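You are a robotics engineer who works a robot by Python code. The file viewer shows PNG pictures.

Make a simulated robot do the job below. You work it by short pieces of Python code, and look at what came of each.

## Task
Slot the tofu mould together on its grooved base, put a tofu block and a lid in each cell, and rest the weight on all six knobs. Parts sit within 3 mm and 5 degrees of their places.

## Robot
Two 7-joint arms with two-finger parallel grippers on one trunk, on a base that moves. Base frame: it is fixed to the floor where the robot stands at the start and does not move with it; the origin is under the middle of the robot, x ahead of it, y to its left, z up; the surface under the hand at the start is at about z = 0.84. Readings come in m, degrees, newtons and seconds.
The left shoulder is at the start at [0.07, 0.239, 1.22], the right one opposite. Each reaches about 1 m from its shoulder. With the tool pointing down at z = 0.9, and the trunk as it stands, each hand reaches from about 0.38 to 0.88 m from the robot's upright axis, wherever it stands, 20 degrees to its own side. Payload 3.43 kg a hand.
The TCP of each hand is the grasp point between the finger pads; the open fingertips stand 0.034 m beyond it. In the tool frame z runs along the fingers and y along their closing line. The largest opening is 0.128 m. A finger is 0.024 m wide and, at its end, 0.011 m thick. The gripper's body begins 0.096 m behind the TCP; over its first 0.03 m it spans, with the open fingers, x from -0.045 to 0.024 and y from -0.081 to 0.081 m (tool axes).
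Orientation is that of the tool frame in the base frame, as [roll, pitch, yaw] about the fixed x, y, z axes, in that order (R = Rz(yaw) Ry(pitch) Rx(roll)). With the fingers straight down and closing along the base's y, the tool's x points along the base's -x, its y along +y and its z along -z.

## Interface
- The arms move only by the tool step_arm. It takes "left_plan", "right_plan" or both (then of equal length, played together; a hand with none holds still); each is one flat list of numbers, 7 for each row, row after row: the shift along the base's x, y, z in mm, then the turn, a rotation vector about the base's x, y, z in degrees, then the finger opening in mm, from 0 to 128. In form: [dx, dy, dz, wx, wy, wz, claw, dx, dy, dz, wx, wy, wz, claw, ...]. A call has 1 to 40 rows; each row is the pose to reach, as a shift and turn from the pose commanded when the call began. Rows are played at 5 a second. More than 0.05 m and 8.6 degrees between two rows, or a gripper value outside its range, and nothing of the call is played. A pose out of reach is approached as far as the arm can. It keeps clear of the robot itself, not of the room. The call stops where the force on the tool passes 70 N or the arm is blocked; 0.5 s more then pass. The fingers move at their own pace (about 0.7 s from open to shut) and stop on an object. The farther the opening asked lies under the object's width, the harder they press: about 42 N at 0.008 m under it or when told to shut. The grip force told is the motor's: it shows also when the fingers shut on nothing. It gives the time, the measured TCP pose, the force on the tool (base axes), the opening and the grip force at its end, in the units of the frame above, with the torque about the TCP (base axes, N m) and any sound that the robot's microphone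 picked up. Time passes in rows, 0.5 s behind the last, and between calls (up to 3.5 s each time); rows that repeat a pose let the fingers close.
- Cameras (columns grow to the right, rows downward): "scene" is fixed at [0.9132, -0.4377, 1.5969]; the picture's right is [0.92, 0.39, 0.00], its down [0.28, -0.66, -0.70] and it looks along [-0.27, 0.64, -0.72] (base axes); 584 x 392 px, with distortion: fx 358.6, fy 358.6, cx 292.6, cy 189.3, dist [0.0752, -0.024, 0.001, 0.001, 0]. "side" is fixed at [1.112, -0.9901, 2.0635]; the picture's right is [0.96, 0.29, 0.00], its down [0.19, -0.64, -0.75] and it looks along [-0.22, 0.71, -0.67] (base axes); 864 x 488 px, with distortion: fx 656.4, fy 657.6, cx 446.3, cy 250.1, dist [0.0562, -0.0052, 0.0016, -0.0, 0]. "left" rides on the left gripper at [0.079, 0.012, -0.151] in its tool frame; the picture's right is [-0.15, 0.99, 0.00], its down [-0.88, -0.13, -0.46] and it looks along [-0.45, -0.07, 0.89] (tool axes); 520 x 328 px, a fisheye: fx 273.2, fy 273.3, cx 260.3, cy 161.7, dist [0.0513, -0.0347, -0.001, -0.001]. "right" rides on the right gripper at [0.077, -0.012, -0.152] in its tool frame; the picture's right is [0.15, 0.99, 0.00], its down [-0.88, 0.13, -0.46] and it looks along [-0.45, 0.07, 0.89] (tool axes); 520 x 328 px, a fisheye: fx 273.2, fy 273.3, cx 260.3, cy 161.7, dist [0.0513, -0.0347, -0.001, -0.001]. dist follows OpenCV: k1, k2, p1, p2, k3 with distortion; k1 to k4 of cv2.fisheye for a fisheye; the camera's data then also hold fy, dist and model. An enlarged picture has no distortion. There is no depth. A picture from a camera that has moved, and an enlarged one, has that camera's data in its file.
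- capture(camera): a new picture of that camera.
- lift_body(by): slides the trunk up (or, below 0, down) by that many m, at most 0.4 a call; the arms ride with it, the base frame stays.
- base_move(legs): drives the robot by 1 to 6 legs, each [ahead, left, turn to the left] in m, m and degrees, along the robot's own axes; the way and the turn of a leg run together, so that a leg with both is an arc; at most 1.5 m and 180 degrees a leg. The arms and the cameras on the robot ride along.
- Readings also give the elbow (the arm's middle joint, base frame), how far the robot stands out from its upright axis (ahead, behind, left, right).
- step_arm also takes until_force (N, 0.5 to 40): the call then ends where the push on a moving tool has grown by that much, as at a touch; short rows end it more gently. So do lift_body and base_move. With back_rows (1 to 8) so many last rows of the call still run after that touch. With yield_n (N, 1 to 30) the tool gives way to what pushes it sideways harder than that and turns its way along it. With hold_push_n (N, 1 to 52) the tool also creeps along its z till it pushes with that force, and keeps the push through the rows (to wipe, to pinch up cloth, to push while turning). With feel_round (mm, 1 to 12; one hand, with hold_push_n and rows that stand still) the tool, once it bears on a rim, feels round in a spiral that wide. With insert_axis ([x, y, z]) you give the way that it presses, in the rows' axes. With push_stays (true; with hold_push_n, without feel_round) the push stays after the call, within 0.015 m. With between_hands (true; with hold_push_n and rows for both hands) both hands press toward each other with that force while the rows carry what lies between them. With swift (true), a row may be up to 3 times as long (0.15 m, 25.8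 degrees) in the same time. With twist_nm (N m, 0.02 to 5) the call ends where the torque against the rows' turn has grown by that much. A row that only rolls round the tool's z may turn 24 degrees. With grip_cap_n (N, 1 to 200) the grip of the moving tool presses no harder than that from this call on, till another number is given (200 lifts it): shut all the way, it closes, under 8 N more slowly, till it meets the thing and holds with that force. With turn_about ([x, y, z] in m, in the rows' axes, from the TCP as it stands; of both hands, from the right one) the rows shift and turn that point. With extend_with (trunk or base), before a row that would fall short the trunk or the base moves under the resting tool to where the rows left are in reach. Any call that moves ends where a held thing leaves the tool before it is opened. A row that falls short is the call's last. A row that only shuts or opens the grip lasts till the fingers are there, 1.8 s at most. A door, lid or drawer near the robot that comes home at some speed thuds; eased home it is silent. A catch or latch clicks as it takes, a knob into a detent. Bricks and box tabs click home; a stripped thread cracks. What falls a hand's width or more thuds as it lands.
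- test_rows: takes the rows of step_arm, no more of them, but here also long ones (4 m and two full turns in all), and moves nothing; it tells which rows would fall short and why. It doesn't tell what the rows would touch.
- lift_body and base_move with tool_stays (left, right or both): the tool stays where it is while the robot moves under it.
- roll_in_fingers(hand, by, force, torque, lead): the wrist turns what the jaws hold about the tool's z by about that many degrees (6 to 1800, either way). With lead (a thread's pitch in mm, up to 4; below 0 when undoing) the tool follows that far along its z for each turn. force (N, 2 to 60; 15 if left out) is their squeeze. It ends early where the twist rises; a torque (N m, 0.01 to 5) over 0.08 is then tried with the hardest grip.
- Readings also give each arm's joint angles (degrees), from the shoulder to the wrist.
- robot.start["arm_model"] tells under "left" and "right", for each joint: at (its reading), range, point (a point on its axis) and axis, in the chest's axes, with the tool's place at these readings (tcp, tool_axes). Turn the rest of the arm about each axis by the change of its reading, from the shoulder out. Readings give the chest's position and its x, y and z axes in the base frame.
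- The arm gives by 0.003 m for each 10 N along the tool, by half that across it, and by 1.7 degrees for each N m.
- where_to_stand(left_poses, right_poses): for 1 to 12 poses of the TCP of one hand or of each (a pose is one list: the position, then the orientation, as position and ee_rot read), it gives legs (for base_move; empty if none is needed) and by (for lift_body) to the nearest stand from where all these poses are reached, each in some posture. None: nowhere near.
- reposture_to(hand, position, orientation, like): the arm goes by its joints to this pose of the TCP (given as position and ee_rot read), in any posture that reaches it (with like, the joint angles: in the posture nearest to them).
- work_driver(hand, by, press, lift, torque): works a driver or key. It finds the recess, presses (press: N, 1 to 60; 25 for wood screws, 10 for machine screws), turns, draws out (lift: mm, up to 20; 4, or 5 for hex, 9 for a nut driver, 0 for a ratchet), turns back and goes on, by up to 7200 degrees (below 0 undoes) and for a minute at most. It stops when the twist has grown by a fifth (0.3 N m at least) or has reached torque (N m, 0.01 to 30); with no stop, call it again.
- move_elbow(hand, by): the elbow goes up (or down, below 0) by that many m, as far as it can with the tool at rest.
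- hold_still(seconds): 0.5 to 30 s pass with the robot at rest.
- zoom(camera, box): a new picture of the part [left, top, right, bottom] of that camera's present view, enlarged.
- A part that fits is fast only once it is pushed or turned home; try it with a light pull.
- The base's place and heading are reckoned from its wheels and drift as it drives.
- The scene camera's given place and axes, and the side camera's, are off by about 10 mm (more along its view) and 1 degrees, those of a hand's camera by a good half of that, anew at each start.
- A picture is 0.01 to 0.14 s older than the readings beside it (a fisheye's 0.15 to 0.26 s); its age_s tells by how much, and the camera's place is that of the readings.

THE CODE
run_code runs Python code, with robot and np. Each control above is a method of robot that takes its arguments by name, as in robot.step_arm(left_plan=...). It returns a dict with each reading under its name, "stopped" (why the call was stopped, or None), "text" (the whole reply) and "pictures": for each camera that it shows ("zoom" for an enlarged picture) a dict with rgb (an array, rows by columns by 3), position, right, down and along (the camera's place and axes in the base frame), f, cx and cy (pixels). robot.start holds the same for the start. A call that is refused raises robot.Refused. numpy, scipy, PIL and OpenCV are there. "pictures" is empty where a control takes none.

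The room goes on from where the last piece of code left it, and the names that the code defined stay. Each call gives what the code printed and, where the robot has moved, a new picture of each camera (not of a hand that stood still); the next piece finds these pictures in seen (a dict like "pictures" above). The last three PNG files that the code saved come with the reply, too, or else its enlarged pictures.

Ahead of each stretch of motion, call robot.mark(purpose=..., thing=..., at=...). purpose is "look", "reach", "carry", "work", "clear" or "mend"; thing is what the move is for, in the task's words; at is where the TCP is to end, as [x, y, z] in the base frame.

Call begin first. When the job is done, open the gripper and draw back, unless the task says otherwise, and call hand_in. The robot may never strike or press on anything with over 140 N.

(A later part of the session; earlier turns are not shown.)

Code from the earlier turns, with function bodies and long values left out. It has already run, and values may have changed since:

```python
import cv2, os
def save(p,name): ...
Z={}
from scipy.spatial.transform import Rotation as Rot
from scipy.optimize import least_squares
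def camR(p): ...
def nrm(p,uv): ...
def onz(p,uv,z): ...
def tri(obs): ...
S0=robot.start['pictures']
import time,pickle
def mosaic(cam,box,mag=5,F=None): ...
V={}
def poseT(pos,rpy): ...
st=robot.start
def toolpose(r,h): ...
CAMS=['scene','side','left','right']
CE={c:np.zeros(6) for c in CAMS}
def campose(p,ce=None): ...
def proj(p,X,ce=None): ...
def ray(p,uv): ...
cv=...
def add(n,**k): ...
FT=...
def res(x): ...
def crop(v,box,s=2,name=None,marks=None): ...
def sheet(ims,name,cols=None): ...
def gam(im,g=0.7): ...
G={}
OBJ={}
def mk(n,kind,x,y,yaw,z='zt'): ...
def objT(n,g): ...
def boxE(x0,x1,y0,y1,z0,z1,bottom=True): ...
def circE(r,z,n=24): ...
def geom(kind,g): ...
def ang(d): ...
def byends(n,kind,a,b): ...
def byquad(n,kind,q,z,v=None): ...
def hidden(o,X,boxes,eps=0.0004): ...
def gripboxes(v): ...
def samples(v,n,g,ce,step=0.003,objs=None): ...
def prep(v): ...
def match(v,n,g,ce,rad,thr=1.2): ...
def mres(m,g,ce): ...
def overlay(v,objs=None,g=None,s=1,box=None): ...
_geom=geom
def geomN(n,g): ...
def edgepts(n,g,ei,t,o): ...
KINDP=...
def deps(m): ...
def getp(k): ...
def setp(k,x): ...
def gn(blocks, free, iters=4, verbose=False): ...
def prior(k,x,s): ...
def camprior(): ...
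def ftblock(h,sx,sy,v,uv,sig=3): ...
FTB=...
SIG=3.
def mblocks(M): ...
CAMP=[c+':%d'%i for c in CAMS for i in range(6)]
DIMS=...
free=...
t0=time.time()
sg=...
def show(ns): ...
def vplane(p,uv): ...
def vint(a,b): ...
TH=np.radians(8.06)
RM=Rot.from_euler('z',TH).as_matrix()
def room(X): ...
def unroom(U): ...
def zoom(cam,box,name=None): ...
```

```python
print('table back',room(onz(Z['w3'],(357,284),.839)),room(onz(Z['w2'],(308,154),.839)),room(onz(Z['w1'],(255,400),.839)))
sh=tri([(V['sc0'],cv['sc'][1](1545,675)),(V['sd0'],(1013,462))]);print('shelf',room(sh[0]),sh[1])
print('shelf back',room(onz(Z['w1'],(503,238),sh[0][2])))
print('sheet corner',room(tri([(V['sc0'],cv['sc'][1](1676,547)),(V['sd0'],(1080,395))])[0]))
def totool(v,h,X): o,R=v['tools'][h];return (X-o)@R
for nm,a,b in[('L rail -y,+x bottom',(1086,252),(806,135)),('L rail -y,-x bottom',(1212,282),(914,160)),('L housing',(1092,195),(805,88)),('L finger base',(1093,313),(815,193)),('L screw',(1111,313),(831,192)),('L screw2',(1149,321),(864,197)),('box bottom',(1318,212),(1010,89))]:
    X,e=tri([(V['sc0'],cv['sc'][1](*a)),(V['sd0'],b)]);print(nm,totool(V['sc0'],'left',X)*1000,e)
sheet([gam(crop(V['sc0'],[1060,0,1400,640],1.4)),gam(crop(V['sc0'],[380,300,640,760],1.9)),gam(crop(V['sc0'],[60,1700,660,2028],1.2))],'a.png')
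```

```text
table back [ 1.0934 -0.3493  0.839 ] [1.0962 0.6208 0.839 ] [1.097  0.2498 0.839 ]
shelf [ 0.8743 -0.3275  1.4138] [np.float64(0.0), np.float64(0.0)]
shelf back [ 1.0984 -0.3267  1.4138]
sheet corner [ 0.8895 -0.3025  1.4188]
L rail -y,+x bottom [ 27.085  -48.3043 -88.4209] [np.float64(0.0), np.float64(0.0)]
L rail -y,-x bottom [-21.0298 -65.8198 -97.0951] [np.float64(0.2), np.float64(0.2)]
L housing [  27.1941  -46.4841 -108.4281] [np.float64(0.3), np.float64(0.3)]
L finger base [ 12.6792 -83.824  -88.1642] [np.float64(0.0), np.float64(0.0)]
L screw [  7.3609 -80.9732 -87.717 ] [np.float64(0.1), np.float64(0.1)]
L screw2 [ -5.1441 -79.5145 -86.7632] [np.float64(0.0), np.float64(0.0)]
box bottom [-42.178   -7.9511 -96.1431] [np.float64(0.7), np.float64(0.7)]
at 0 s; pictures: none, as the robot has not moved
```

View /workdir/runs/start0/a.png

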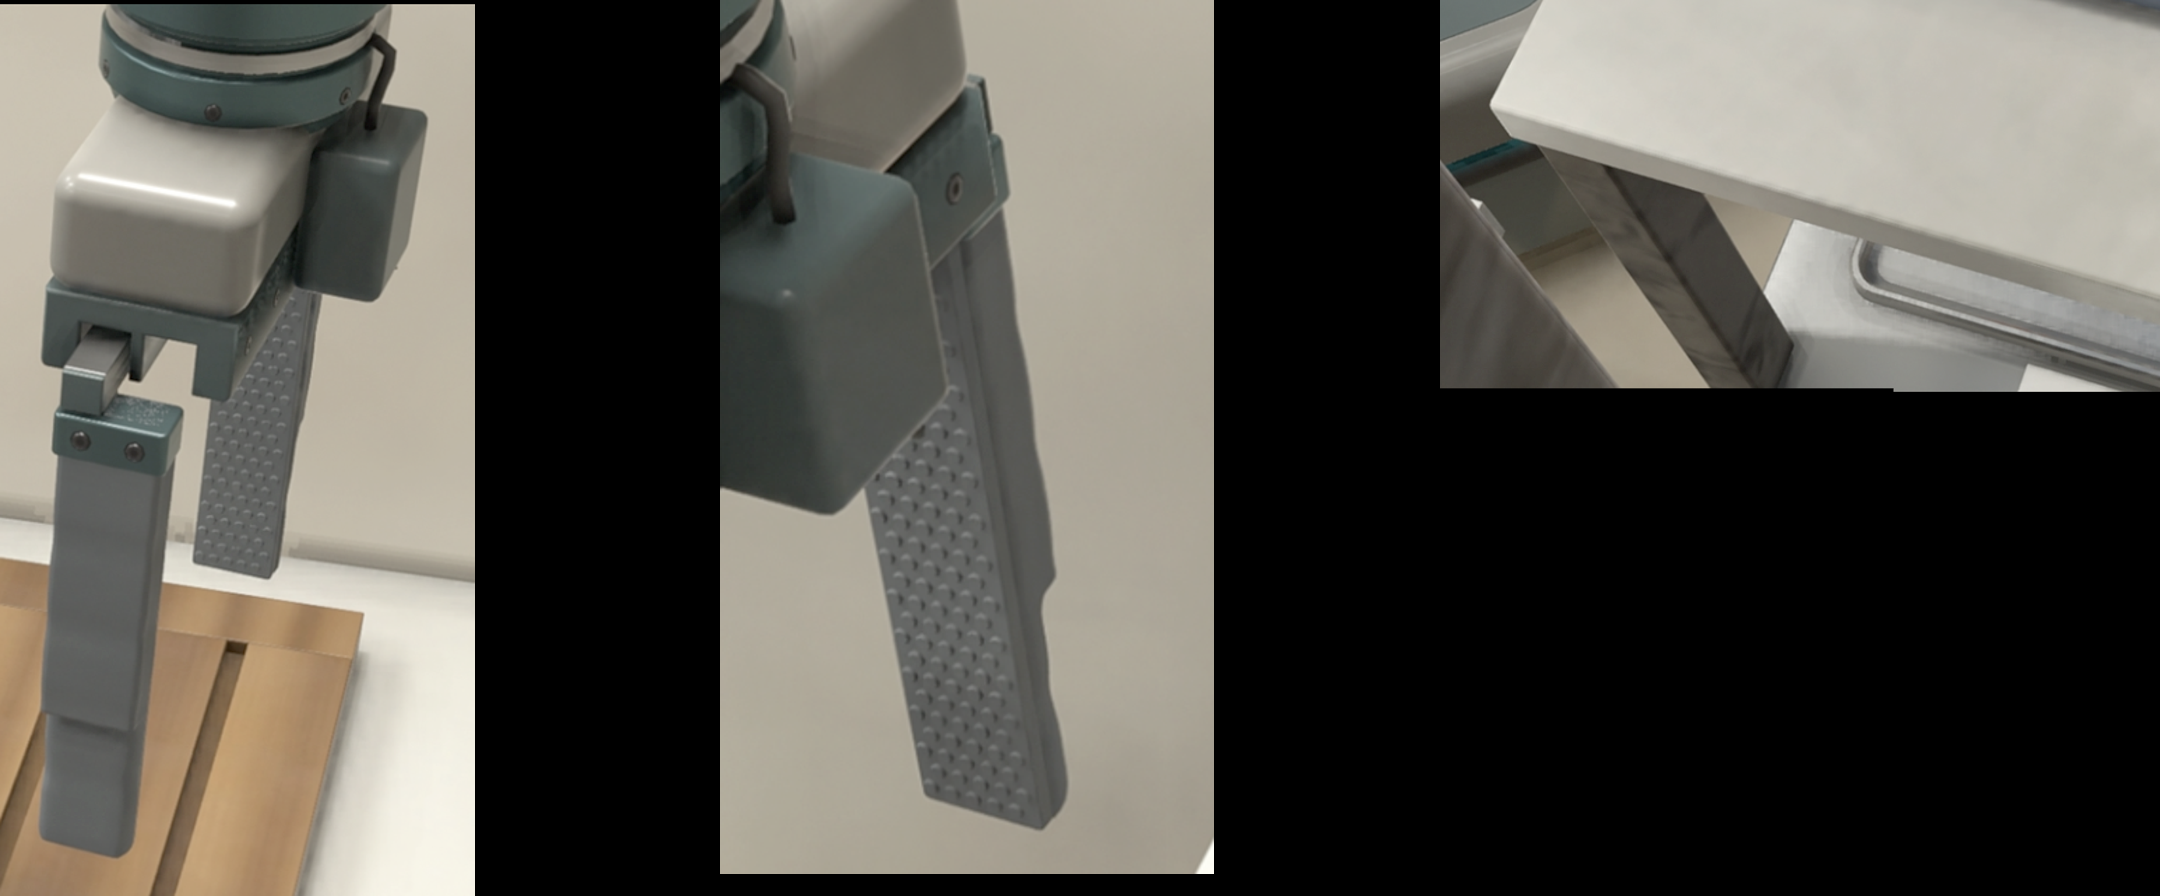

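```python
def onplane(p,uv,o0,n):
    o,d=ray(p,uv);return o+d*((o0-o)@n)/(d@n)
sc=V['sc0']
for u in(.52,.54,.56): print('lower shelf if u',u,room(onplane(sc,(357,1884),unroom([u,0,0]),RM[:,0])))
for uv in[(143,1821),(285,2022),(353,1988),(278,1860)]: print('leg',room(onplane(sc,uv,unroom([0,-.32,0]),RM[:,1])),room(onplane(sc,uv,unroom([0,-.28,0]),RM[:,1])))
o,R=V['l0']['tools']['left']
for uv in[(2022,1087),(2201,1238),(610,1260),(1642,1197),(941,1280),(1953,1160),(674,1311)]:
    print(uv,totool(V['l0'],'left',onplane(V['l0'],cv['l'][1](*uv),o+R[:,0]*.024,R[:,0]))*1000)
b=zoom('left',[0,0,170,170],'b')
print('strip end',tri([(b,(420,16)),(sc,cv['sc'][1](38,1685))]),tri([(b,(441,50)),(sc,cv['sc'][1](122,1680))]))
print('counter legs',room(onz(b,(375,76),0)),room(onz(b,(250,132),0)))
for z in(.2,.25,.3): print(z,[onz(sc,uv,z).round(3)[:2] for uv in[(65,1110),(300,1200),(335,1340),(38,1690),(260,1380)]])
sheet([gam(crop(b,[260,0,520,130],3))],'a.png')
```

```text
lower shelf if u 0.52 [ 0.52   -0.2887  0.589 ]
lower shelf if u 0.54 [ 0.54   -0.3046  0.6507]
lower shelf if u 0.56 [ 0.56   -0.3206  0.7125]
leg [ 0.4655 -0.32    0.7125] [ 0.399  -0.28    0.5584]
leg [ 0.4656 -0.32    0.443 ] [ 0.3992 -0.28    0.2417]
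leg [ 0.5239 -0.32    0.5475] [ 0.4677 -0.28    0.3645]
leg [ 0.5252 -0.32    0.7119] [ 0.4692 -0.28    0.5578]
(2022, 1087) [ 24.      62.353  -98.2248]
(2201, 1238) [  24.       62.5788 -116.1986]
(610, 1260) [ 24.     -63.7322 -97.4796]
(1642, 1197) [  24.       29.2249 -105.8798]
(941, 1280) [  24.      -28.0567 -105.6447]
(1953, 1160) [  24.       52.5769 -105.9561]
(674, 1311) [  24.      -51.8236 -105.4717]
strip end (array([ 0.1844, -0.1235,  0.2584]), [np.float64(0.4), np.float64(0.4)]) (array([ 0.2369, -0.101 ,  0.263 ]), [np.float64(1.3), np.float64(1.3)])
counter legs [ 0.092 -0.396  0.   ] [ 0.0893 -0.7917  0.    ]
0.2 [array([-0.145,  0.299]), array([0.088, 0.296]), array([0.186, 0.198]), array([ 0.151, -0.108]), array([0.153, 0.147])]
0.25 [array([-0.107,  0.273]), array([0.118, 0.271]), array([0.212, 0.175]), array([ 0.178, -0.119]), array([0.18 , 0.126])]
0.3 [array([-0.069,  0.247]), array([0.148, 0.245]), array([0.238, 0.153]), array([ 0.205, -0.13 ]), array([0.207, 0.106])]
at 0 s; pictures: b.png, a.png
```

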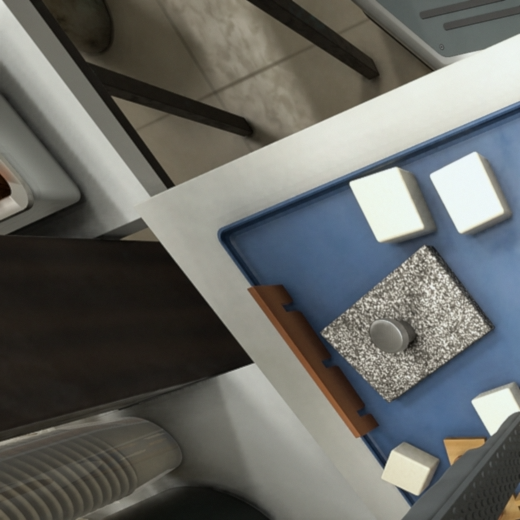

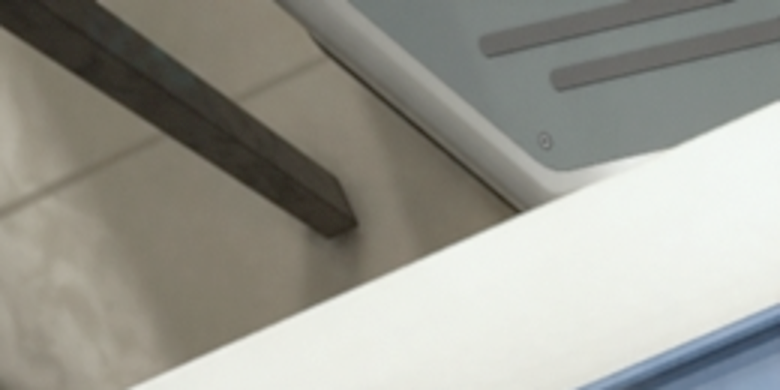

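```python
AM=robot.start['arm_model']
def fk(h,q):
    m=AM[h];R=np.eye(3);t=np.zeros(3);pts=[]
    for i in range(7):
        p=np.array(m['point'][i]);a=np.array(m['axis'][i]);a=a/np.linalg.norm(a)
        pts.append(R@p+t)
        Ri=Rot.from_rotvec(a*np.radians(q[i]-m['at'][i])).as_matrix()
        t=t+R@(p-Ri@p);R=R@Ri
    return R@np.array(m['tcp'])+t,R@np.array(m['tool_axes']).T,np.array(pts)
def ik(h,p,Rt,q0,wq=0.002,el=None):
    lo,hi=np.array(AM[h]['range']).T
    def f(q):
        a,R,pts=fk(h,q);r=np.r_[(a-p)*100,Rot.from_matrix(R@Rt.T).as_rotvec()*30,(q-q0)*wq]
        return r
    s=least_squares(f,np.clip(q0,lo+1,hi-1),bounds=(lo,hi));a,R,pts=fk(h,s.x)
    return s.x,np.linalg.norm(a-p),pts
def Rtool(psi,lean=0):
    # psi: room direction of tool x (camera side); lean: top of the tool toward -u
    R=Rot.from_euler('z',psi,degrees=True).as_matrix()@np.diag([1,-1,-1.])
    return RM@Rot.from_euler('y',-lean,degrees=True).as_matrix()@R
def rpy(R): return Rot.from_matrix(R).as_euler('xyz',degrees=True)
POS={'L1':(.934,.024,.90,270,0),'L3':(1.002,.024,.90,270,0),'L3up':(1.002,.024,.98,270,0),'C3':(1.024,.132,.895,270,4),'C4':(1.035,.027,.895,270,11),'C1':(.73,-.248,.895,360,0),
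'D5':(1.016,-.159,.89,180,0),'D5b':(1.016,-.159,.89,270,3),'D5up':(1.0,-.14,.95,270,3),'D6':(.942,-.229,.89,290,0),'D1':(.597,.111,.89,294,0),'D1up':(.597,.111,.95,294,0),'T2':(.601,.007,.9,273,0),'T2up':(.601,.007,.96,273,0),'G1':(.636,.395,.92,270,0),'G1up':(.636,.395,.98,270,0),'Cfar':(.735,.493,.93,360,0),'cell':(.669,.46,.94,270,0),'celln':(.669,.33,.97,270,0)}
def test(u0,w0,hd,zc=1.219,verbose=True):
    Rr=RM@Rot.from_euler('z',hd,degrees=True).as_matrix();c=unroom([u0,w0,zc])+Rr@[.004,.003,0];out={}
    for n,(u,w,z,psi,lean) in POS.items():
        q,e,pts=ik('left',Rr.T@(unroom([u,w,z])-c),Rr.T@Rtool(psi,lean),np.array([100,35,-100,80,-70,95,-60.]))
        el=room(c+Rr@pts[3]);out[n]=(q,e,el)
        if verbose: print('%5s'%n,q.round(0),round(e*1000),el.round(2))
    return out
o=test(.19,-.04,-20)
print('counter corner',room(onz(V['r0'],(745,408),.9)),room(onz(V['r0'],(745,408),.85)))
```

```text
L1 [  91.   42. -105.   83.  -87.   76.  -29.] 0 [0.75 0.29 1.22]
   L3 [  90.   35. -106.   64.  -83.   76.  -42.] 0 [0.76 0.25 1.21]
 L3up [  96.   36. -104.   66.  -81.   83.  -42.] 0 [0.76 0.25 1.25]
   C3 [  90.   45. -106.   66.  -86.   72.  -49.] 0 [0.74 0.32 1.21]
   C4 [  89.   37. -106.   68.  -93.   68.  -37.] 0 [0.76 0.26 1.21]
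   C1 [  87.   13. -100.   93.  -93.   80.  100.] 0 [0.76 0.08 1.19]
   D5 [  85.    7. -103.   28.  -80.   80. -139.] 0 [0.74 0.04 1.18]
  D5b [  87.   10. -106.   37.  -81.   76.  -43.] 0 [0.75 0.06 1.19]
 D5up [  93.   17. -105.   51.  -81.   79.  -36.] 0 [0.76 0.11 1.23]
   D6 [  88.    7. -106.   47.  -80.   77.  -11.] 0 [0.75 0.04 1.2 ]
   D1 [  59.   63.  -75.  144. -106.   93.   33.] 19 [0.65 0.44 1.11]
 D1up [ 65.  63. -69. 144. -93.  99.  33.] 27 [0.66 0.44 1.14]
   T2 [  80.   45.  -96.  143. -105.   88.   31.] 0 [0.73 0.32 1.16]
 T2up [ 89.  45. -95. 144. -94.  87.  32.] 1 [0.74 0.31 1.22]
   G1 [  94.  110. -105.  131.  -98.   83.  -48.] 0 [0.37 0.59 1.2 ]
 G1up [ 98. 111. -96. 132. -91.  93. -49.] 0 [0.36 0.59 1.2 ]
 Cfar [  95.  104. -103.  106.  -93.   84.   22.] 0 [0.41 0.59 1.21]
 cell [  95.  111. -100.  120.  -94.   86.  -61.] 0 [0.36 0.59 1.2 ]
celln [  98.  100. -100.  133.  -92.   90.  -37.] 0 [0.44 0.58 1.21]
counter corner [ 0.4966 -0.3119  0.9   ] [ 0.4949 -0.3317  0.85  ]
at 0 s; pictures: none, as the robot has not moved
```

```python
for z in(.7,.75,.8,.85): print(z,'side',room(onz(S0['side'],(2,393),z)).round(3),room(onz(S0['side'],(170,417),z)).round(3),'right',room(onz(V['r0'],(745,408),z)).round(3))
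POS.update(D1up=(.597,.111,.935,294,0),T2up=(.601,.007,.945,273,0),D5b=(1.016,-.159,.89,270,4))
u0,w0,hd,zc=.118,-.055,-38,1.30
o=test(u0,w0,hd,zc)
Rr=RM@Rot.from_euler('z',hd,degrees=True).as_matrix();c=unroom([u0,w0,zc-1.219])
def rel(n):
    u,w,z,psi,lean=POS[n];return [float(a) for a in np.r_[Rr.T@(unroom([u,w,z])-c),rpy(Rr.T@Rtool(psi,lean))]]
for n in POS: print(n,robot.where_to_stand(left_poses=[rel(n)])['text'][:130].replace('\n',' '))
```

```text
0.7 side [-0.266 -0.284  0.7  ] [ 0.172 -0.301  0.7  ] right [ 0.49  -0.391  0.7  ]
0.75 side [-0.221 -0.315  0.75 ] [ 0.201 -0.332  0.75 ] right [ 0.492 -0.371  0.75 ]
0.8 side [-0.176 -0.346  0.8  ] [ 0.23  -0.362  0.8  ] right [ 0.493 -0.352  0.8  ]
0.85 side [-0.131 -0.377  0.85 ] [ 0.259 -0.393  0.85 ] right [ 0.495 -0.332  0.85 ]
   L1 [  84.   63. -109.   78.  -87.   66.  -38.] 0 [0.72 0.25 1.27]
   L3 [  82.   55. -107.   57.  -80.   68.  -52.] 0 [0.74 0.19 1.26]
 L3up [  90.   58. -107.   62.  -82.   76.  -49.] 0 [0.73 0.21 1.29]
   C3 [  81.   63. -108.   55.  -80.   63.  -61.] 0 [0.72 0.25 1.26]
   C4 [  82.   57. -108.   61.  -90.   58.  -46.] 0 [0.73 0.2  1.26]
   C1 [  76.   40.  -96.   97. -103.   77.   97.] 0 [0.74 0.08 1.21]
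   D5 [  78.   29. -102.   26.  -78.   73. -145.] 0 [ 0.73 -0.    1.22]
  D5b [  80.   33. -106.   38.  -80.   68.  -47.] 0 [0.74 0.03 1.23]
 D5up [  87.   41. -107.   52.  -82.   72.  -41.] 0 [0.75 0.08 1.27]
   D6 [  82.   31. -108.   50.  -81.   69.  -14.] 0 [0.74 0.02 1.24]
   D1 [  79.   89. -120.  141. -124.   66.   31.] 0 [0.61 0.41 1.28]
 D1up [  81.   93. -112.  144. -115.   72.   27.] 3 [0.59 0.43 1.29]
   T2 [  72.   72. -106.  140. -119.   74.   23.] 0 [0.68 0.32 1.25]
 T2up [  80.   74. -105.  143. -112.   77.   23.] 0 [0.68 0.32 1.27]
   G1 [  87.  127. -114.  117. -101.   66.  -60.] 0 [0.36 0.52 1.3 ]
 G1up [  90.  131. -104.  120.  -97.   78.  -61.] 0 [0.33 0.52 1.29]
 Cfar [  89.  118. -111.   90.  -89.   68.    9.] 0 [0.42 0.51 1.29]
 cell [  88.  127. -110.  105.  -95.   69.  -73.] 0 [0.36 0.52 1.3 ]
celln [  91.  122. -107.  123.  -99.   77.  -50.] 0 [0.4  0.52 1.29]
L1 legs: [[0.075, 0.0, 0.0]] by: 0.0
L3 legs: [[0.075, 0.075, 0.0]] by: 0.0
L3up legs: [[0.075, 0.075, 0.0]] by: 0.0
C3 legs: [[0.075, 0.075, 0.0]] by: 0.0
C4 legs: [[0.075, 0.075, 0.0]] by: 0.0
C1 legs: [] by: 0.0
D5 legs: [[0.15, 0.075, 0.0]] by: 0.0
D5b legs: [[0.15, 0.0, 0.0]] by: 0.0
D5up legs: [[0.15, 0.0, 0.0]] by: 0.0
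D6 legs: [[0.15, 0.0, 0.0]] by: 0.0
D1 legs: [] by: 0.0
D1up legs: [] by: 0.1
T2 legs: [] by: 0.0
T2up legs: [] by: 0.0
G1 legs: [] by: 0.0
G1up legs: [] by: 0.0
Cfar legs: [] by: 0.0
cell legs: [] by: 0.0
celln legs: [] by: 0.0
at 0 s; pictures: scene, side
```

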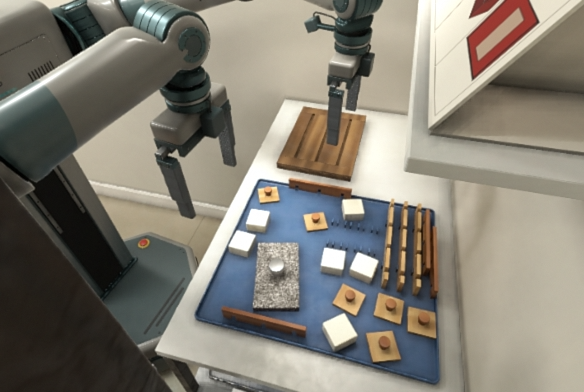

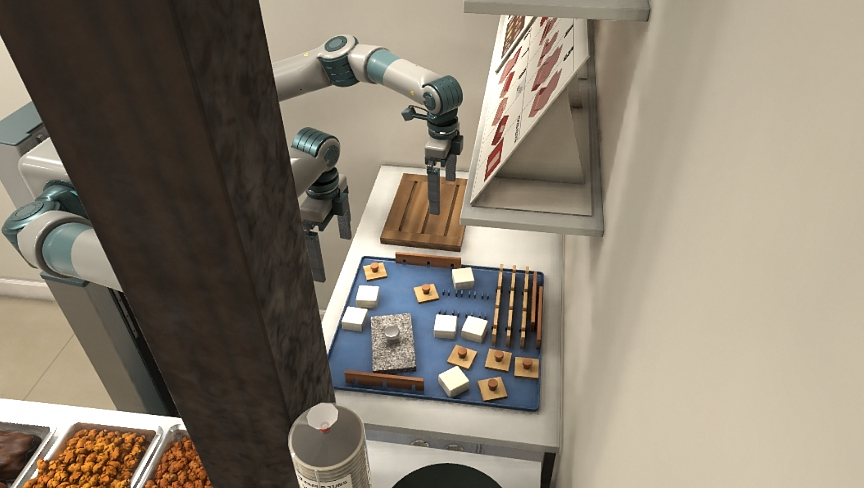

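```python
cur={'left':toolpose(st,'left'),'right':toolpose(st,'right')}
def row(h,p,R,op):
    p0,R0=cur[h];return [float(a) for a in np.r_[(p-p0)*1000,Rot.from_matrix(R@R0.T).as_rotvec(degrees=True),op]]
for n in POS:
    u,w,z,psi,lean=POS[n];p=Rr.T@(unroom([u,w,z])-c);R=Rr.T@Rtool(psi,lean)
    mid=row('left',np.array([.62,.40,.95]),Rr.T@Rtool(200),30)
    r=robot.test_rows(left_plan=mid+row('left',p,R,30))
    print(n,p.round(3),r['text'][:330].replace('\n',' '))
```

```text
L1 [0.594 0.565 0.819] every row is in reach
L3 [0.648 0.606 0.819] every row is in reach
L3up [0.648 0.606 0.899] every row is in reach
C3 [0.599 0.705 0.814] every row is in reach
C4 [0.672 0.629 0.814] every row is in reach
C1 [0.601 0.225 0.814] left hand would fall short: row 2 (row 2: joint 7 at its end (1 is at the shoulder); short by 0.107 m and 98.0 degrees; another posture of the arm reaches the last pose; with extend_with the robot looks for a place from which the rows are in reach)
D5 [0.772 0.471 0.809] every row is in reach
D5b [0.772 0.471 0.809] every row is in reach
D5up [0.747 0.476 0.869] every row is in reach
D6 [0.756 0.37  0.809] every row is in reach
D1 [0.275 0.426 0.809] every row is in reach
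D1up [0.275 0.426 0.854] left hand would fall short: row 2 (row 2: joint 4 at its end (1 is at the shoulder); short by 0.012 m and 3.0 degrees; the last pose is in reach with the trunk moved by 0.05 m; with extend_with the robot looks for a place from which the rows are in reach)
T2 [0.342 0.346 0.819] every row is in reach
T2up [0.342 0.346 0.864] every row is in reach
G1 [0.131 0.674 0.839] every row is in reach
G1up [0.131 0.674 0.899] every row is in reach
Cfar [0.149 0.812 0.849] left hand would fall short: row 2 (row 2: joint 7 at its end (1 is at the shoulder); short by 0.394 m and 125.0 degrees; another posture of the arm reaches the last pose; with extend_with the robot looks for a place from which the rows are in reach)
cell [0.117 0.745 0.859] every row is in reach
celln [0.197 0.643 0.889] every row is in reach
at 0 s; pictures: scene, side
```

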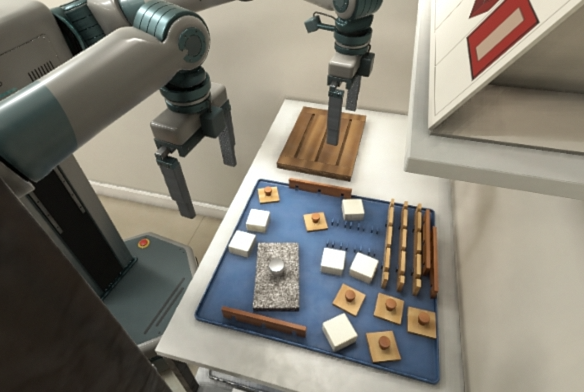

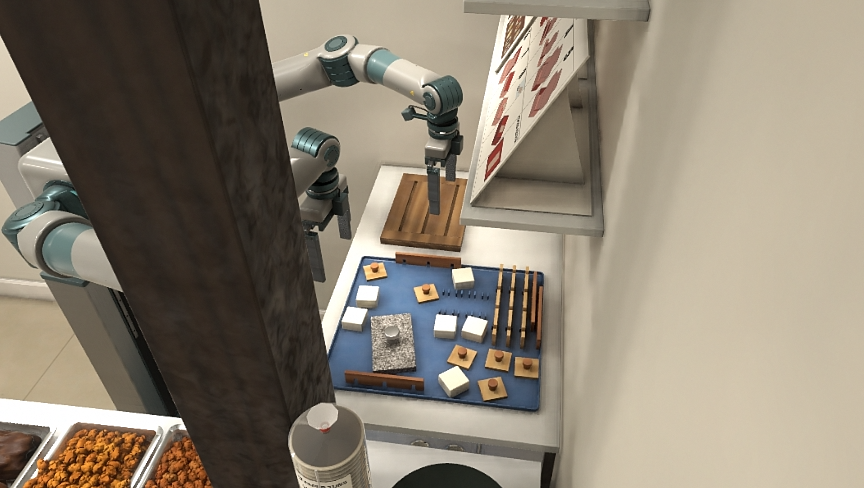

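```python
LAST={'r':st}
def upd(r):
    LAST['r']=r
    for h in('left','right'):
        if h+'_position' in r: cur[h]=toolpose(r,h)
def plan(h,wps,op0=None,v=42.,w=7.5,blend=2.0,n=None):
    # wps: (p,R,opening[,speed mm/row]); rows are relative to the present pose
    K=[np.zeros(6)];T=[0.];O=[]
    for wp in wps:
        k=np.array(row(h,wp[0],wp[1],0)[:6]);d=k-K[-1];vv=wp[3] if len(wp)>3 else v
        T.append(T[-1]+max(np.linalg.norm(d[:3])/vv,np.linalg.norm(d[3:])/w,1e-3));K.append(k);O.append(wp[2])
    K=np.array(K);T=np.array(T);N=n or max(1,int(np.ceil(T[-1]+blend)));T*=(N-blend)/T[-1] if N>blend else 1e-6
    rows=[]
    for i in range(1,N+1):
        ts=i-np.linspace(0,blend,21)
        r=[np.interp(ts,T,K[:,j]).mean() for j in range(6)] if i<N else list(K[-1])
        s=min(max(np.searchsorted(T,i-blend-1e-6)-1,0),len(O)-1) if i<N else len(O)-1
        rows.append([float(a) for a in r]+[float(O[s])])
    return rows
def flat(rows): return [a for r in rows for a in r]
def rep(r,h='left'):
    p,R=toolpose(r,h)
    print('t',r['clock'],'stop',r['stopped'],'|',h,'room',(room(p)*1000).round(1),'rot',r[h+'_ee_rot'],'F',r[h+'_contact_force'],'T',r[h+'_torque'],'w',r[h+'_grip_width'],r[h+'_grip_force'],'q',np.round(r[h+'_joint angles']),'elbow',room(r[h+'_elbow']).round(3),'chest z',r['chest position'][2])
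pl=unroom([.80,.06,1.03]);pr=np.array([.38,-.28,1.16])
L=plan('left',[(pl,Rtool(270),26)]);Rr_=plan('right',[(pr,cur['right'][1],128)],n=len(L))
print(len(L),robot.test_rows(left_plan=flat(L),right_plan=flat(Rr_))['text'])
robot.mark(purpose='reach',thing='first long board of the mould (right arm drawn out of the way)',at=pl.tolist())
r=robot.step_arm(left_plan=flat(L),right_plan=flat(Rr_));upd(r);rep(r);rep(r,'right');print(r['text'])
```

```text
16 every row is in reach
t 4.8 stop None | left room [ 797.    59.8 1031.1] rot [179.9, -0.1, -81.9] F [-0.2, -0.4, -0.5] T [0.01, 0.01, 0.01] w 0.026 0.0 q [ 103.   17. -112.   55.  -69.   82.  -48.] elbow [0.526 0.265 1.301] chest z 1.2207
t 4.8 stop None | right room [ 335.5 -331.  1162.6] rot [179.9, -0.1, -180.0] F [0.7, -0.4, -0.5] T [-0.02, -0.01, 0.04] w 0.1278 0.1 q [ 112.   60.  -79.  136.  -61.  102. -100.] elbow [ 0.206 -0.631  1.315] chest z 1.2207
clock: 4.8
left_position: [0.7807, 0.171, 1.0311]
left_ee_rot: [179.9, -0.1, -81.9]
left_contact_force: [-0.2, -0.4, -0.5]
left_torque: [0.01, 0.01, 0.01]
left_grip_width: 0.026
left_grip_force: 0.0
left_joint angles: [103.0, 16.9, -112.2, 54.9, -69.3, 82.4, -47.9]
left_elbow: [0.4832, 0.336, 1.3012]
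right_position: [0.3786, -0.2807, 1.1626]
right_ee_rot: [179.9, -0.1, -180.0]
right_contact_force: [0.7, -0.4, -0.5]
right_torque: [-0.02, -0.01, 0.04]
right_grip_width: 0.1278
right_grip_force: 0.1
right_joint angles: [111.8, 60.5, -79.1, 136.4, -60.6, 101.9, -99.8]
right_elbow: [0.2926, -0.5957, 1.3154]
left joints allow a turn about the tool's z of: [120.0, -230.0]
right joints allow a turn about the tool's z of: [280.0, -80.0]
trunk travel left (down, up): [-0.7, 0.24]
robot x, y, heading: [0.0021, -0.0025, -0.2]
stands out: [0.848, 0.299, 0.42, 0.67]
chest position: [0.0052, -0.0001, 1.2207]
chest axes: [[1.0, 0.0, -0.0042], [0.0, 1.0, 0.0008], [0.0042, -0.0008, 1.0]]
at 5 s; pictures: scene, right, left, side
```

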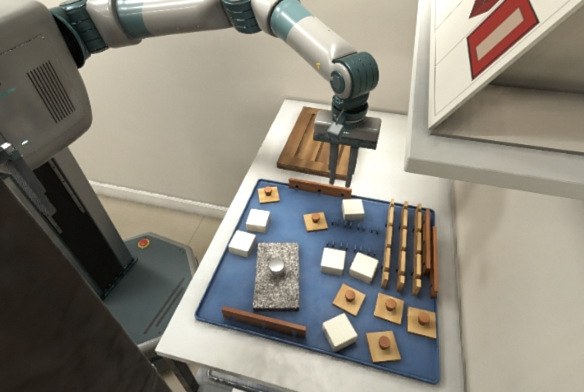

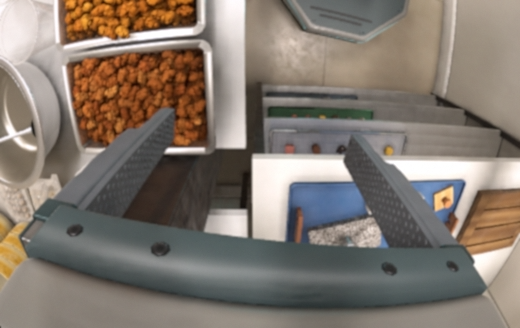

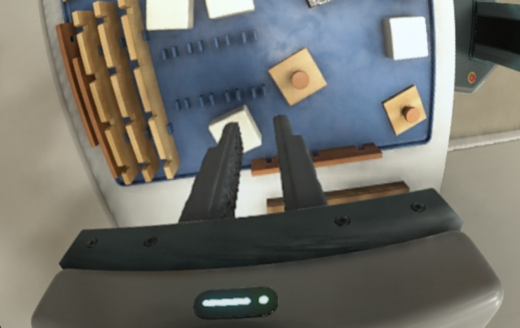

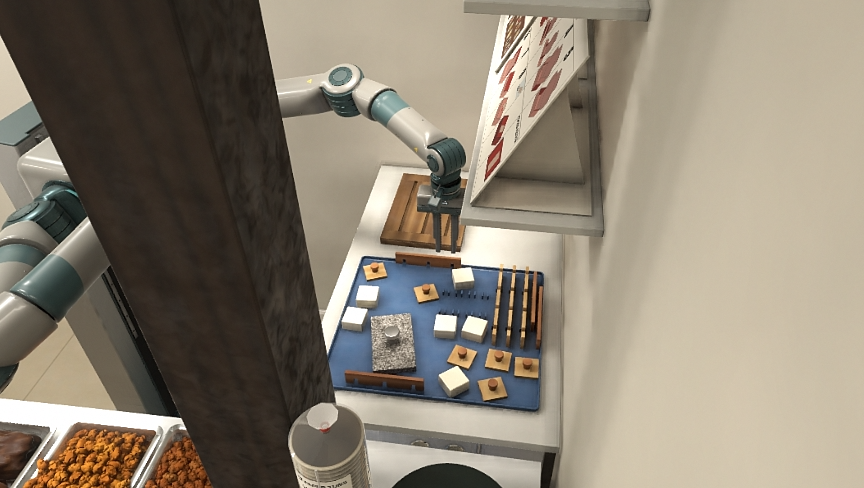

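```python
def tagv(v):
    r=LAST['r'];v['tools']={h:toolpose(r,h) for h in('left','right')};v['open']={h:r[h+'_grip_width'] for h in('left','right')};return v
def snap(cam,box,mag=4,F=None):
    return tagv(mosaic(cam,box,mag,F or {'left':1100,'right':1100,'scene':2100,'side':3900}[cam]))
V['l1']=snap('left',[50,0,460,220],3,850)
def mount(v,h='left'):
    o,R=v['tools'][h];return (np.array(v['position'])-o)@R*1000,Rot.from_matrix(R.T@camR(v)).as_rotvec(degrees=True)
print(mount(V['l0']),mount(V['l1']))
V['sc1']=snap('scene',[300,110,397,200],6);V['sd1']=snap('side',[380,180,524,261],6)
overlay(V['l1'],s=0.75).save('a.png')
sheet([gam(crop(V['sc1'],[100,100,450,520],2)),gam(crop(V['sd1'],[230,100,580,480],2))],'b.png')
print(V['l1']['rgb'].shape)
```

```text
(array([  78.298 ,   11.5743, -150.2369]), array([-20.0052, -23.1204,  96.4943])) (array([  79.0256,   11.7746, -150.042 ]), array([-19.9792, -23.4506,  96.5586]))
(1011, 1826, 3)
at 5 s; pictures: a.png, b.png
```

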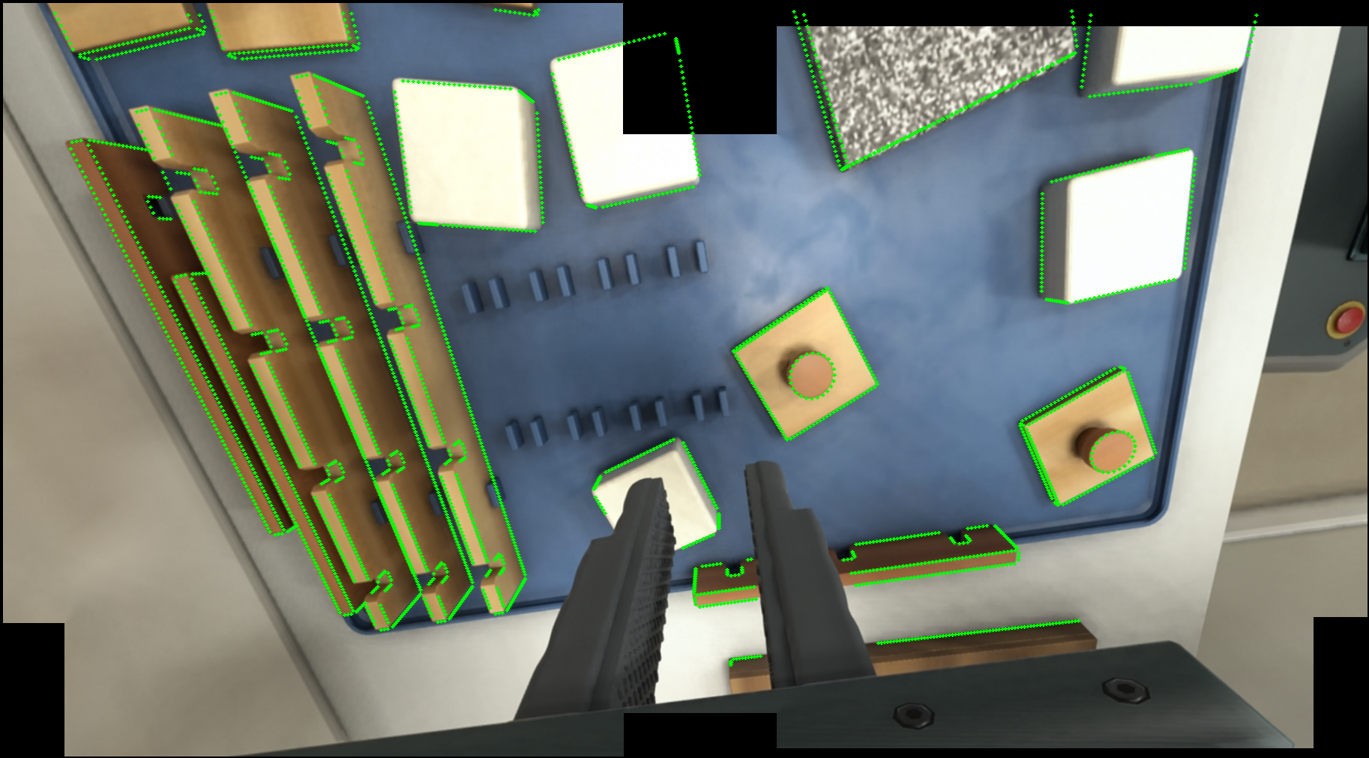

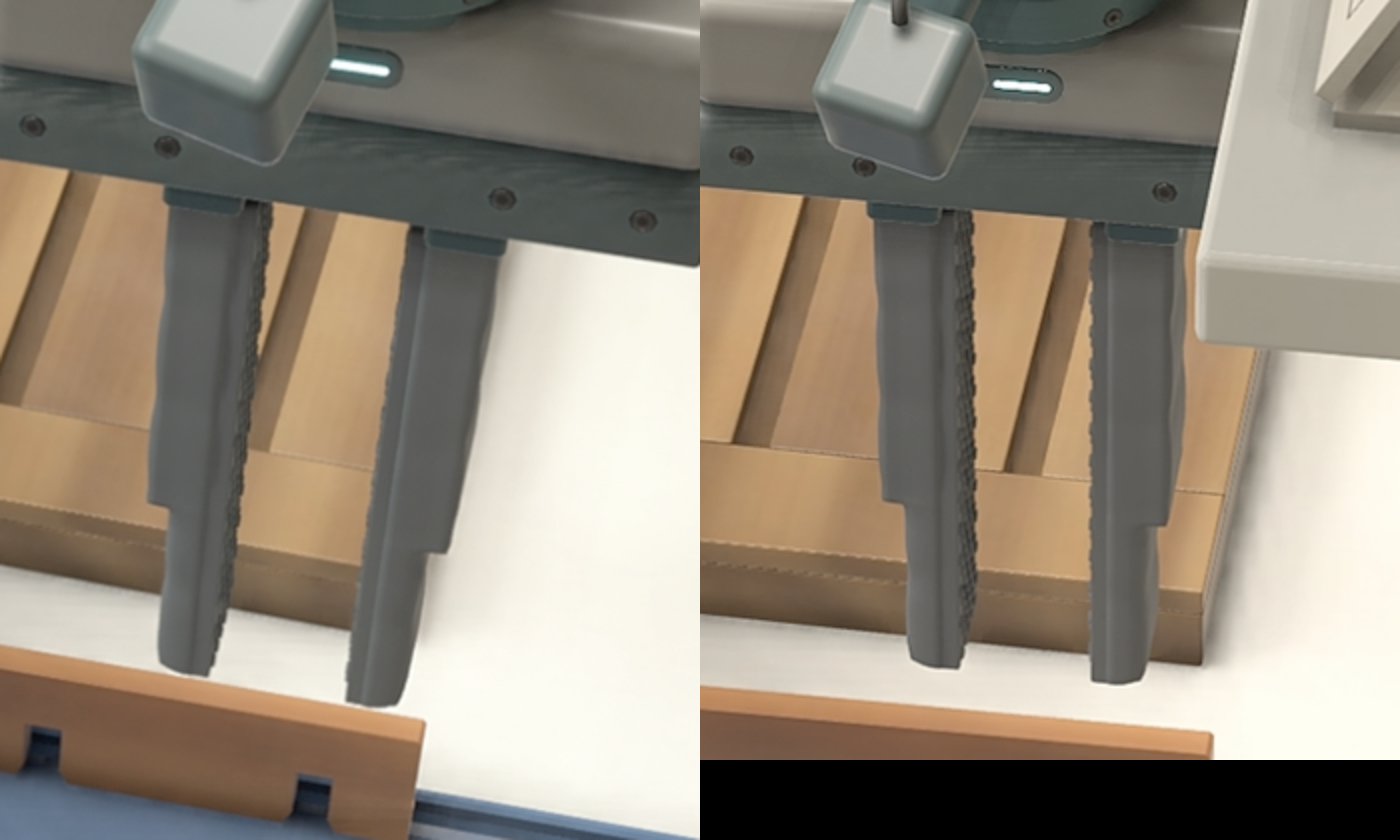

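```python
PAIRS=[(toolpose(st,'left'),V['l0']),(cur['left'],V['l1'])]
robot.mark(purpose='reach',thing='long boards of the mould (stand from which rack and base are in reach)',at=cur['left'][0].tolist())
r=robot.lift_body(by=0.09,tool_stays='left');upd(r);rep(r)
r=robot.base_move(legs=[[0.129,0.0,-29.7]],tool_stays='left');upd(r);rep(r);rep(r,'right');print(r['text'])
```

```text
t 6.7 stop None | left room [ 797.6   59.7 1030.6] rot [179.8, -0.1, -81.9] F [-0.3, -1.4, 0.2] T [-0.02, -0.02, -0.01] w 0.026 0.0 q [  96.   17. -114.   55.  -72.   75.  -47.] elbow [0.529 0.263 1.342] chest z 1.3095
t 11.8 stop None | left room [ 796.9   61.6 1031.1] rot [179.8, 0.0, -81.8] F [0.0, 0.6, 0.6] T [0.02, 0.01, 0.04] w 0.026 0.0 q [ 117.   79. -127.  114.  -90.   78.  -19.] elbow [0.654 0.365 1.334] chest z 1.3075
t 11.8 stop None | right room [ 248.3 -502.5 1253.6] rot [180.0, -0.1, 150.4] F [0.8, -0.6, -0.1] T [0.02, 0.02, 0.01] w 0.1278 0.0 q [ 113.   60.  -80.  136.  -60.  102. -100.] elbow [-0.018 -0.7    1.403] chest z 1.3075
clock: 11.8
left_position: [0.7804, 0.1727, 1.0311]
left_ee_rot: [179.8, 0.0, -81.8]
left_contact_force: [0.0, 0.6, 0.6]
left_torque: [0.02, 0.01, 0.04]
left_grip_width: 0.026
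left_grip_force: 0.0
left_joint angles: [116.9, 79.2, -127.2, 113.8, -89.8, 78.1, -19.3]
left_elbow: [0.596, 0.4532, 1.334]
right_position: [0.3163, -0.4627, 1.2536]
right_ee_rot: [180.0, -0.1, 150.4]
right_contact_force: [0.8, -0.6, -0.1]
right_torque: [0.02, 0.02, 0.01]
right_grip_width: 0.1278
right_grip_force: 0.0
right_joint angles: [112.6, 60.3, -79.9, 135.8, -60.4, 101.8, -100.2]
right_elbow: [0.0801, -0.696, 1.4034]
trunk travel left (down, up): [-0.787, 0.153]
robot x, y, heading: [0.1259, -0.0306, -29.5]
stands out: [0.537, 0.299, 0.733, 0.667]
chest position: [0.129, -0.0336, 1.3075]
chest axes: [[0.8699, -0.4933, -0.0029], [0.4933, 0.8699, -0.0006], [0.0028, -0.0009, 1.0]]
at 12 s; pictures: scene, right, side
```

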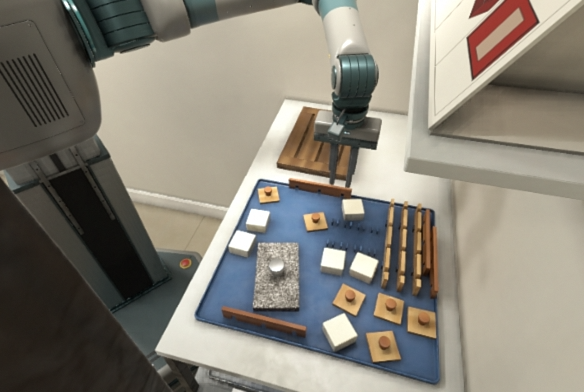

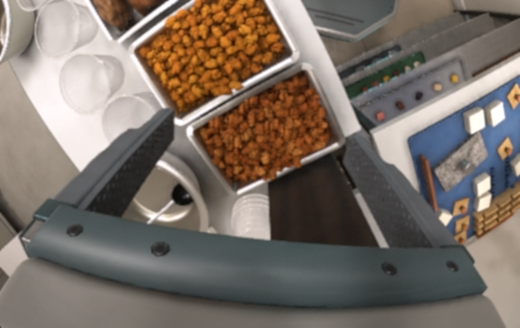

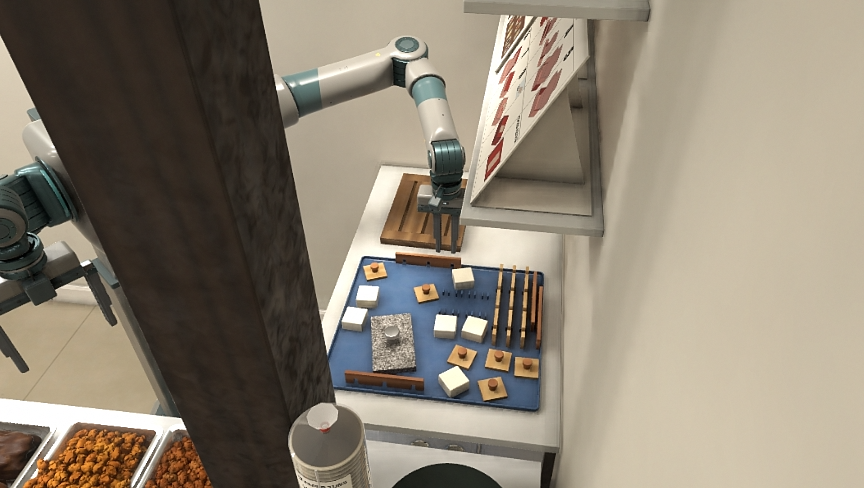

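```python
G.update({'dr.x':0.,'dr.y':0.,'dr.a':0.})
PIV=np.array([.8,.15,0])
def rv(w):
    return cv2.Rodrigues(np.asarray(w,float))[0]
def drift(o,R):
    D=rv([0,0,G['dr.a']]);return D@(o-PIV)+PIV+[G['dr.x'],G['dr.y'],0],D@R
def basecam(p):
    if 'R0' not in p: p['R0']=camR(p)
    o,R=np.array(p['position'],float),p['R0']
    if 'id' in p:
        e=np.array([G['%s.%d'%(p['id'],i)] for i in range(6)]);o=o+e[:3];R=rv(e[3:])@R
    if p['cam'] in('scene','side') or p.get('ep',1)==0: o,R=drift(o,R)
    return o,R
def campose(p,ce=None):
    e=(ce or CE)[p['cam']];o,R=basecam(p)
    return o+R@e[:3],R@rv(e[3:])
def regv(name,v,ep=1):
    V[name]=v;v['ep']=ep;v['deps']=[]
    if v['cam'] in('left','right'):
        v['id']='v'+name
        for i in range(6): G['v%s.%d'%(name,i)]=0.;v['deps'].append('v%s.%d'%(name,i))
    if v['cam'] in('scene','side') or ep==0: v['deps']+=['dr.x','dr.y','dr.a']
    return v
for k in list(V): regv(k,V[k],0)
regv('l2',snap('left',[50,0,460,220],3,850));PAIRS.append((cur['left'],V['l2']))
def mountest():
    a=np.array([np.r_[(np.array(v['position'])-o)@R,Rot.from_matrix(R.T@camR(v)).as_rotvec()] for (o,R),v in PAIRS]);return a.mean(0),a
MN,a=mountest();print(a*[1000,1000,1000,57.3,57.3,57.3])
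def toolfrom(v):
    o,R=basecam(v);Rt=R@rv(MN[3:]).T;return o-Rt@MN[:3],Rt
# gripper landmarks (tool frame) seen in a picture; hv = hand view of the same moment
G.update(s1y=.0286,s2y=.0522,sz=-.1057,sx=.024)
def lm(name,w):
    if name[0]=='s': return np.array([G['sx'],G['s%sy'%name[1]]*(1 if name[2]=='+' else -1),G['sz']])
    return np.array([G['tipx']*(1 if name[1]=='+' else -1),(w/2+G['tipy'])*(1 if name[2]=='+' else -1),G['tipz']])
LMP=['s1y','s2y','sz','sx','tipx','tipy','tipz']
def lmblock(name,v,hv,uv,sig):
    uv=np.array(uv,float)
    def f():
        o,R=toolfrom(hv);return (proj(v,o+R@lm(name,hv.get('open',{}).get('left',.128)))[0]-uv)/sig
    return (f,set(LMP)|{v['cam']+':%d'%i for i in range(6)}|set(v['deps'])|set(hv['deps']),2)
LB=[]
for h,sx,sy,c_,uv in FT:
    if h=='left': LB.append(lmblock('t'+'+-'[sx<0]+'+-'[sy<0],V[cv[c_][0]],V['l0'],cv[c_][1](*uv),3))
for nm,uv in[('s1+',(1642,1197)),('s1-',(941,1280)),('s2+',(1953,1160)),('s2-',(674,1311))]: LB.append(lmblock(nm,V['l0'],V['l0'],cv['l'][1](*uv),1.5))
for nm,uv in[('s2+',(33,125)),('s1+',(167,146)),('s1-',(502,199)),('s2-',(643,221))]: LB.append(lmblock(nm,V['sc1'],V['l1'],(100+(uv[0]+.5)/2-.5,100+(uv[1]+.5)/2-.5),.7))
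for nm,uv in[('s2+',(741,155)),('s1+',(864,167)),('s1-',(1164,191))]: LB.append(lmblock(nm,V['sd1'],V['l1'],(230+(uv[0]-700+.5)/2-.5,100+(uv[1]+.5)/2-.5),.7))
LPR=[prior('tipx',.0114,.001),prior('tipy',0.0003,.0005),prior('tipz',.034,.0005),prior('sx',.024,.0005),prior('dr.x',0,.005),prior('dr.y',0,.005),prior('dr.a',0,.01)]
def vprior(names,sp=.0003,sr=.0015): return [prior('v%s.%d'%(n,i),0,sp if i<3 else sr) for n in names if 'id' in V[n] for i in range(6)]
def vfree(names): return ['v%s.%d'%(n,i) for n in names if 'id' in V[n] for i in range(6)]
def fitall(names,rads,objs=None,extra=[]):
    objs=objs or list(OBJ)
    free=CAMP+DIMS+LMP+['dr.x','dr.y','dr.a']+[n+'.'+a for n in objs for a in 'xya']+[n+'.'+a for n in objs if n[0]=='T' for a in('w1','w2','h')]+vfree(V)+extra
    for rad in rads:
        M=[m for k in names for n in objs for m in [match(V[k],n,G,CE,rad)] if m]
        rms,sg=gn(mblocks(M)+LB+LPR+camprior()+vprior(V)+[prior(k,G[k],.003) for k in DIMS],free,3);print(rad,round(rms*SIG,3))
    return dict(zip(free,sg)),M
def fitview(k,rads,objs=None):
    for rad in rads:
        M=[m for n in (objs or OBJ) for m in [match(V[k],n,G,CE,rad)] if m]
        rms,sg=gn(mblocks(M)+vprior([k],.005,.01),vfree([k]),3)
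    print(k,round(rms*SIG,2),np.array([G[a] for a in vfree([k])])*[1000,1000,1000,57.3,57.3,57.3])
fitview('l1',[10,6,3]);fitview('l2',[16,10,6,3])
sg,M=fitall(['sc0','sd0','l0','r0','l1','l2'],[3,2])
def status():
    print({k:round(float(G[k])*1000,1) for k in DIMS+LMP+['dr.x','dr.y','dr.a']})
    for c in CAMS: print(c,CE[c][:3]*1000,np.degrees(CE[c][3:]))
    for k in V:
        if 'id' in V[k]: print(k,(np.array([G[a] for a in vfree([k])])*[1000,1000,1000,57.3,57.3,57.3]).round(2))
status();show(['base','L1','L2','L3']);print(np.array([b[0]() for b in LB]).T.round(1))
```

```text
[[  78.298    11.5743 -150.2369  -20.0067  -23.1222   96.5014]
 [  79.0256   11.7746 -150.042   -19.9806  -23.4524   96.5657]
 [  79.9471   10.83   -149.4631  -20.1439  -23.2423   96.3957]]
l1 0.38 [ 0.6104 -0.5631 -0.3065  0.1561  0.1792  0.1388]
l2 0.38 [-0.7827  0.4292  0.0977  0.0068  0.0643 -0.0929]
3 0.395
2 0.373
{'zt': 845.0, 'zb': 862.9, 'bW': 229.6, 'bL': 319.5, 'bH': 22.8, 'gW': 9.4, 'gL': 247.8, 'gD': 5.8, 'pitch': 66.0, 'LL': 246.0, 'LH': 42.3, 'LT': 8.1, 'CL': 179.6, 'CH': 35.2, 'CT': 8.1, 'sW': 9.0, 'sDL': 18.5, 'sDC': 17.9, 'dW': 54.7, 'dH': 8.0, 'kR': 10.8, 'kH': 29.2, 'wL': 172.1, 'wW': 99.3, 'wH': 17.4, 'wR': 19.3, 'wK': 49.7, 's1y': 29.2, 's2y': 53.2, 'sz': -105.1, 'sx': 23.7, 'tipx': 11.5, 'tipy': 0.8, 'tipz': 34.1, 'dr.x': 1.0, 'dr.y': -0.6, 'dr.a': 3.4}
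scene [ 6.9673 -5.904  12.652 ] [ 0.0814 -0.2342  0.3365]
side [ 5.5548 -4.0738 -2.8555] [0.1641 0.6047 0.7142]
left [  2.8632   8.9098 -11.0983] [-0.0778 -0.3     0.2483]
right [-1.7064  3.3012  4.8103] [-0.18    0.1342 -0.0285]
l0 [-0.19 -0.03 -0.07 -0.07  0.07 -0.09]
r0 [ 0.02 -0.01  0.    0.01 -0.01  0.  ]
l1 [ 0.15  0.01 -0.14  0.03  0.07  0.03]
l2 [-0.    0.    0.2  -0.06 -0.04 -0.  ]
base [639.2 486.4 862.9] 7.05 [] 
L1 [921.8 154.6 845. ] 98.41 [] 
L2 [955.4 159.5 845. ] 98.39 [] 
L3 [989.1 164.5 845. ] 98.4 [] 
[[-0.2  0.1  0.8  0.8  0.5 -0.2  0.4  0.2 -0.2 -0.3  0.2  0.2 -0.1  0.3  0.2 -0.2  0.  -0.3 -0.2]
 [ 0.6  0.6  0.2  0.4 -0.6  0.4 -0.2  0.1 -0.1 -0.1 -0.   0.3  0.2  0.2 -0.4 -0.5  0.6 -0.4  0.9]]
at 12 s; pictures: 165_zoom.png, 166_zoom.png, 167_zoom.png
```

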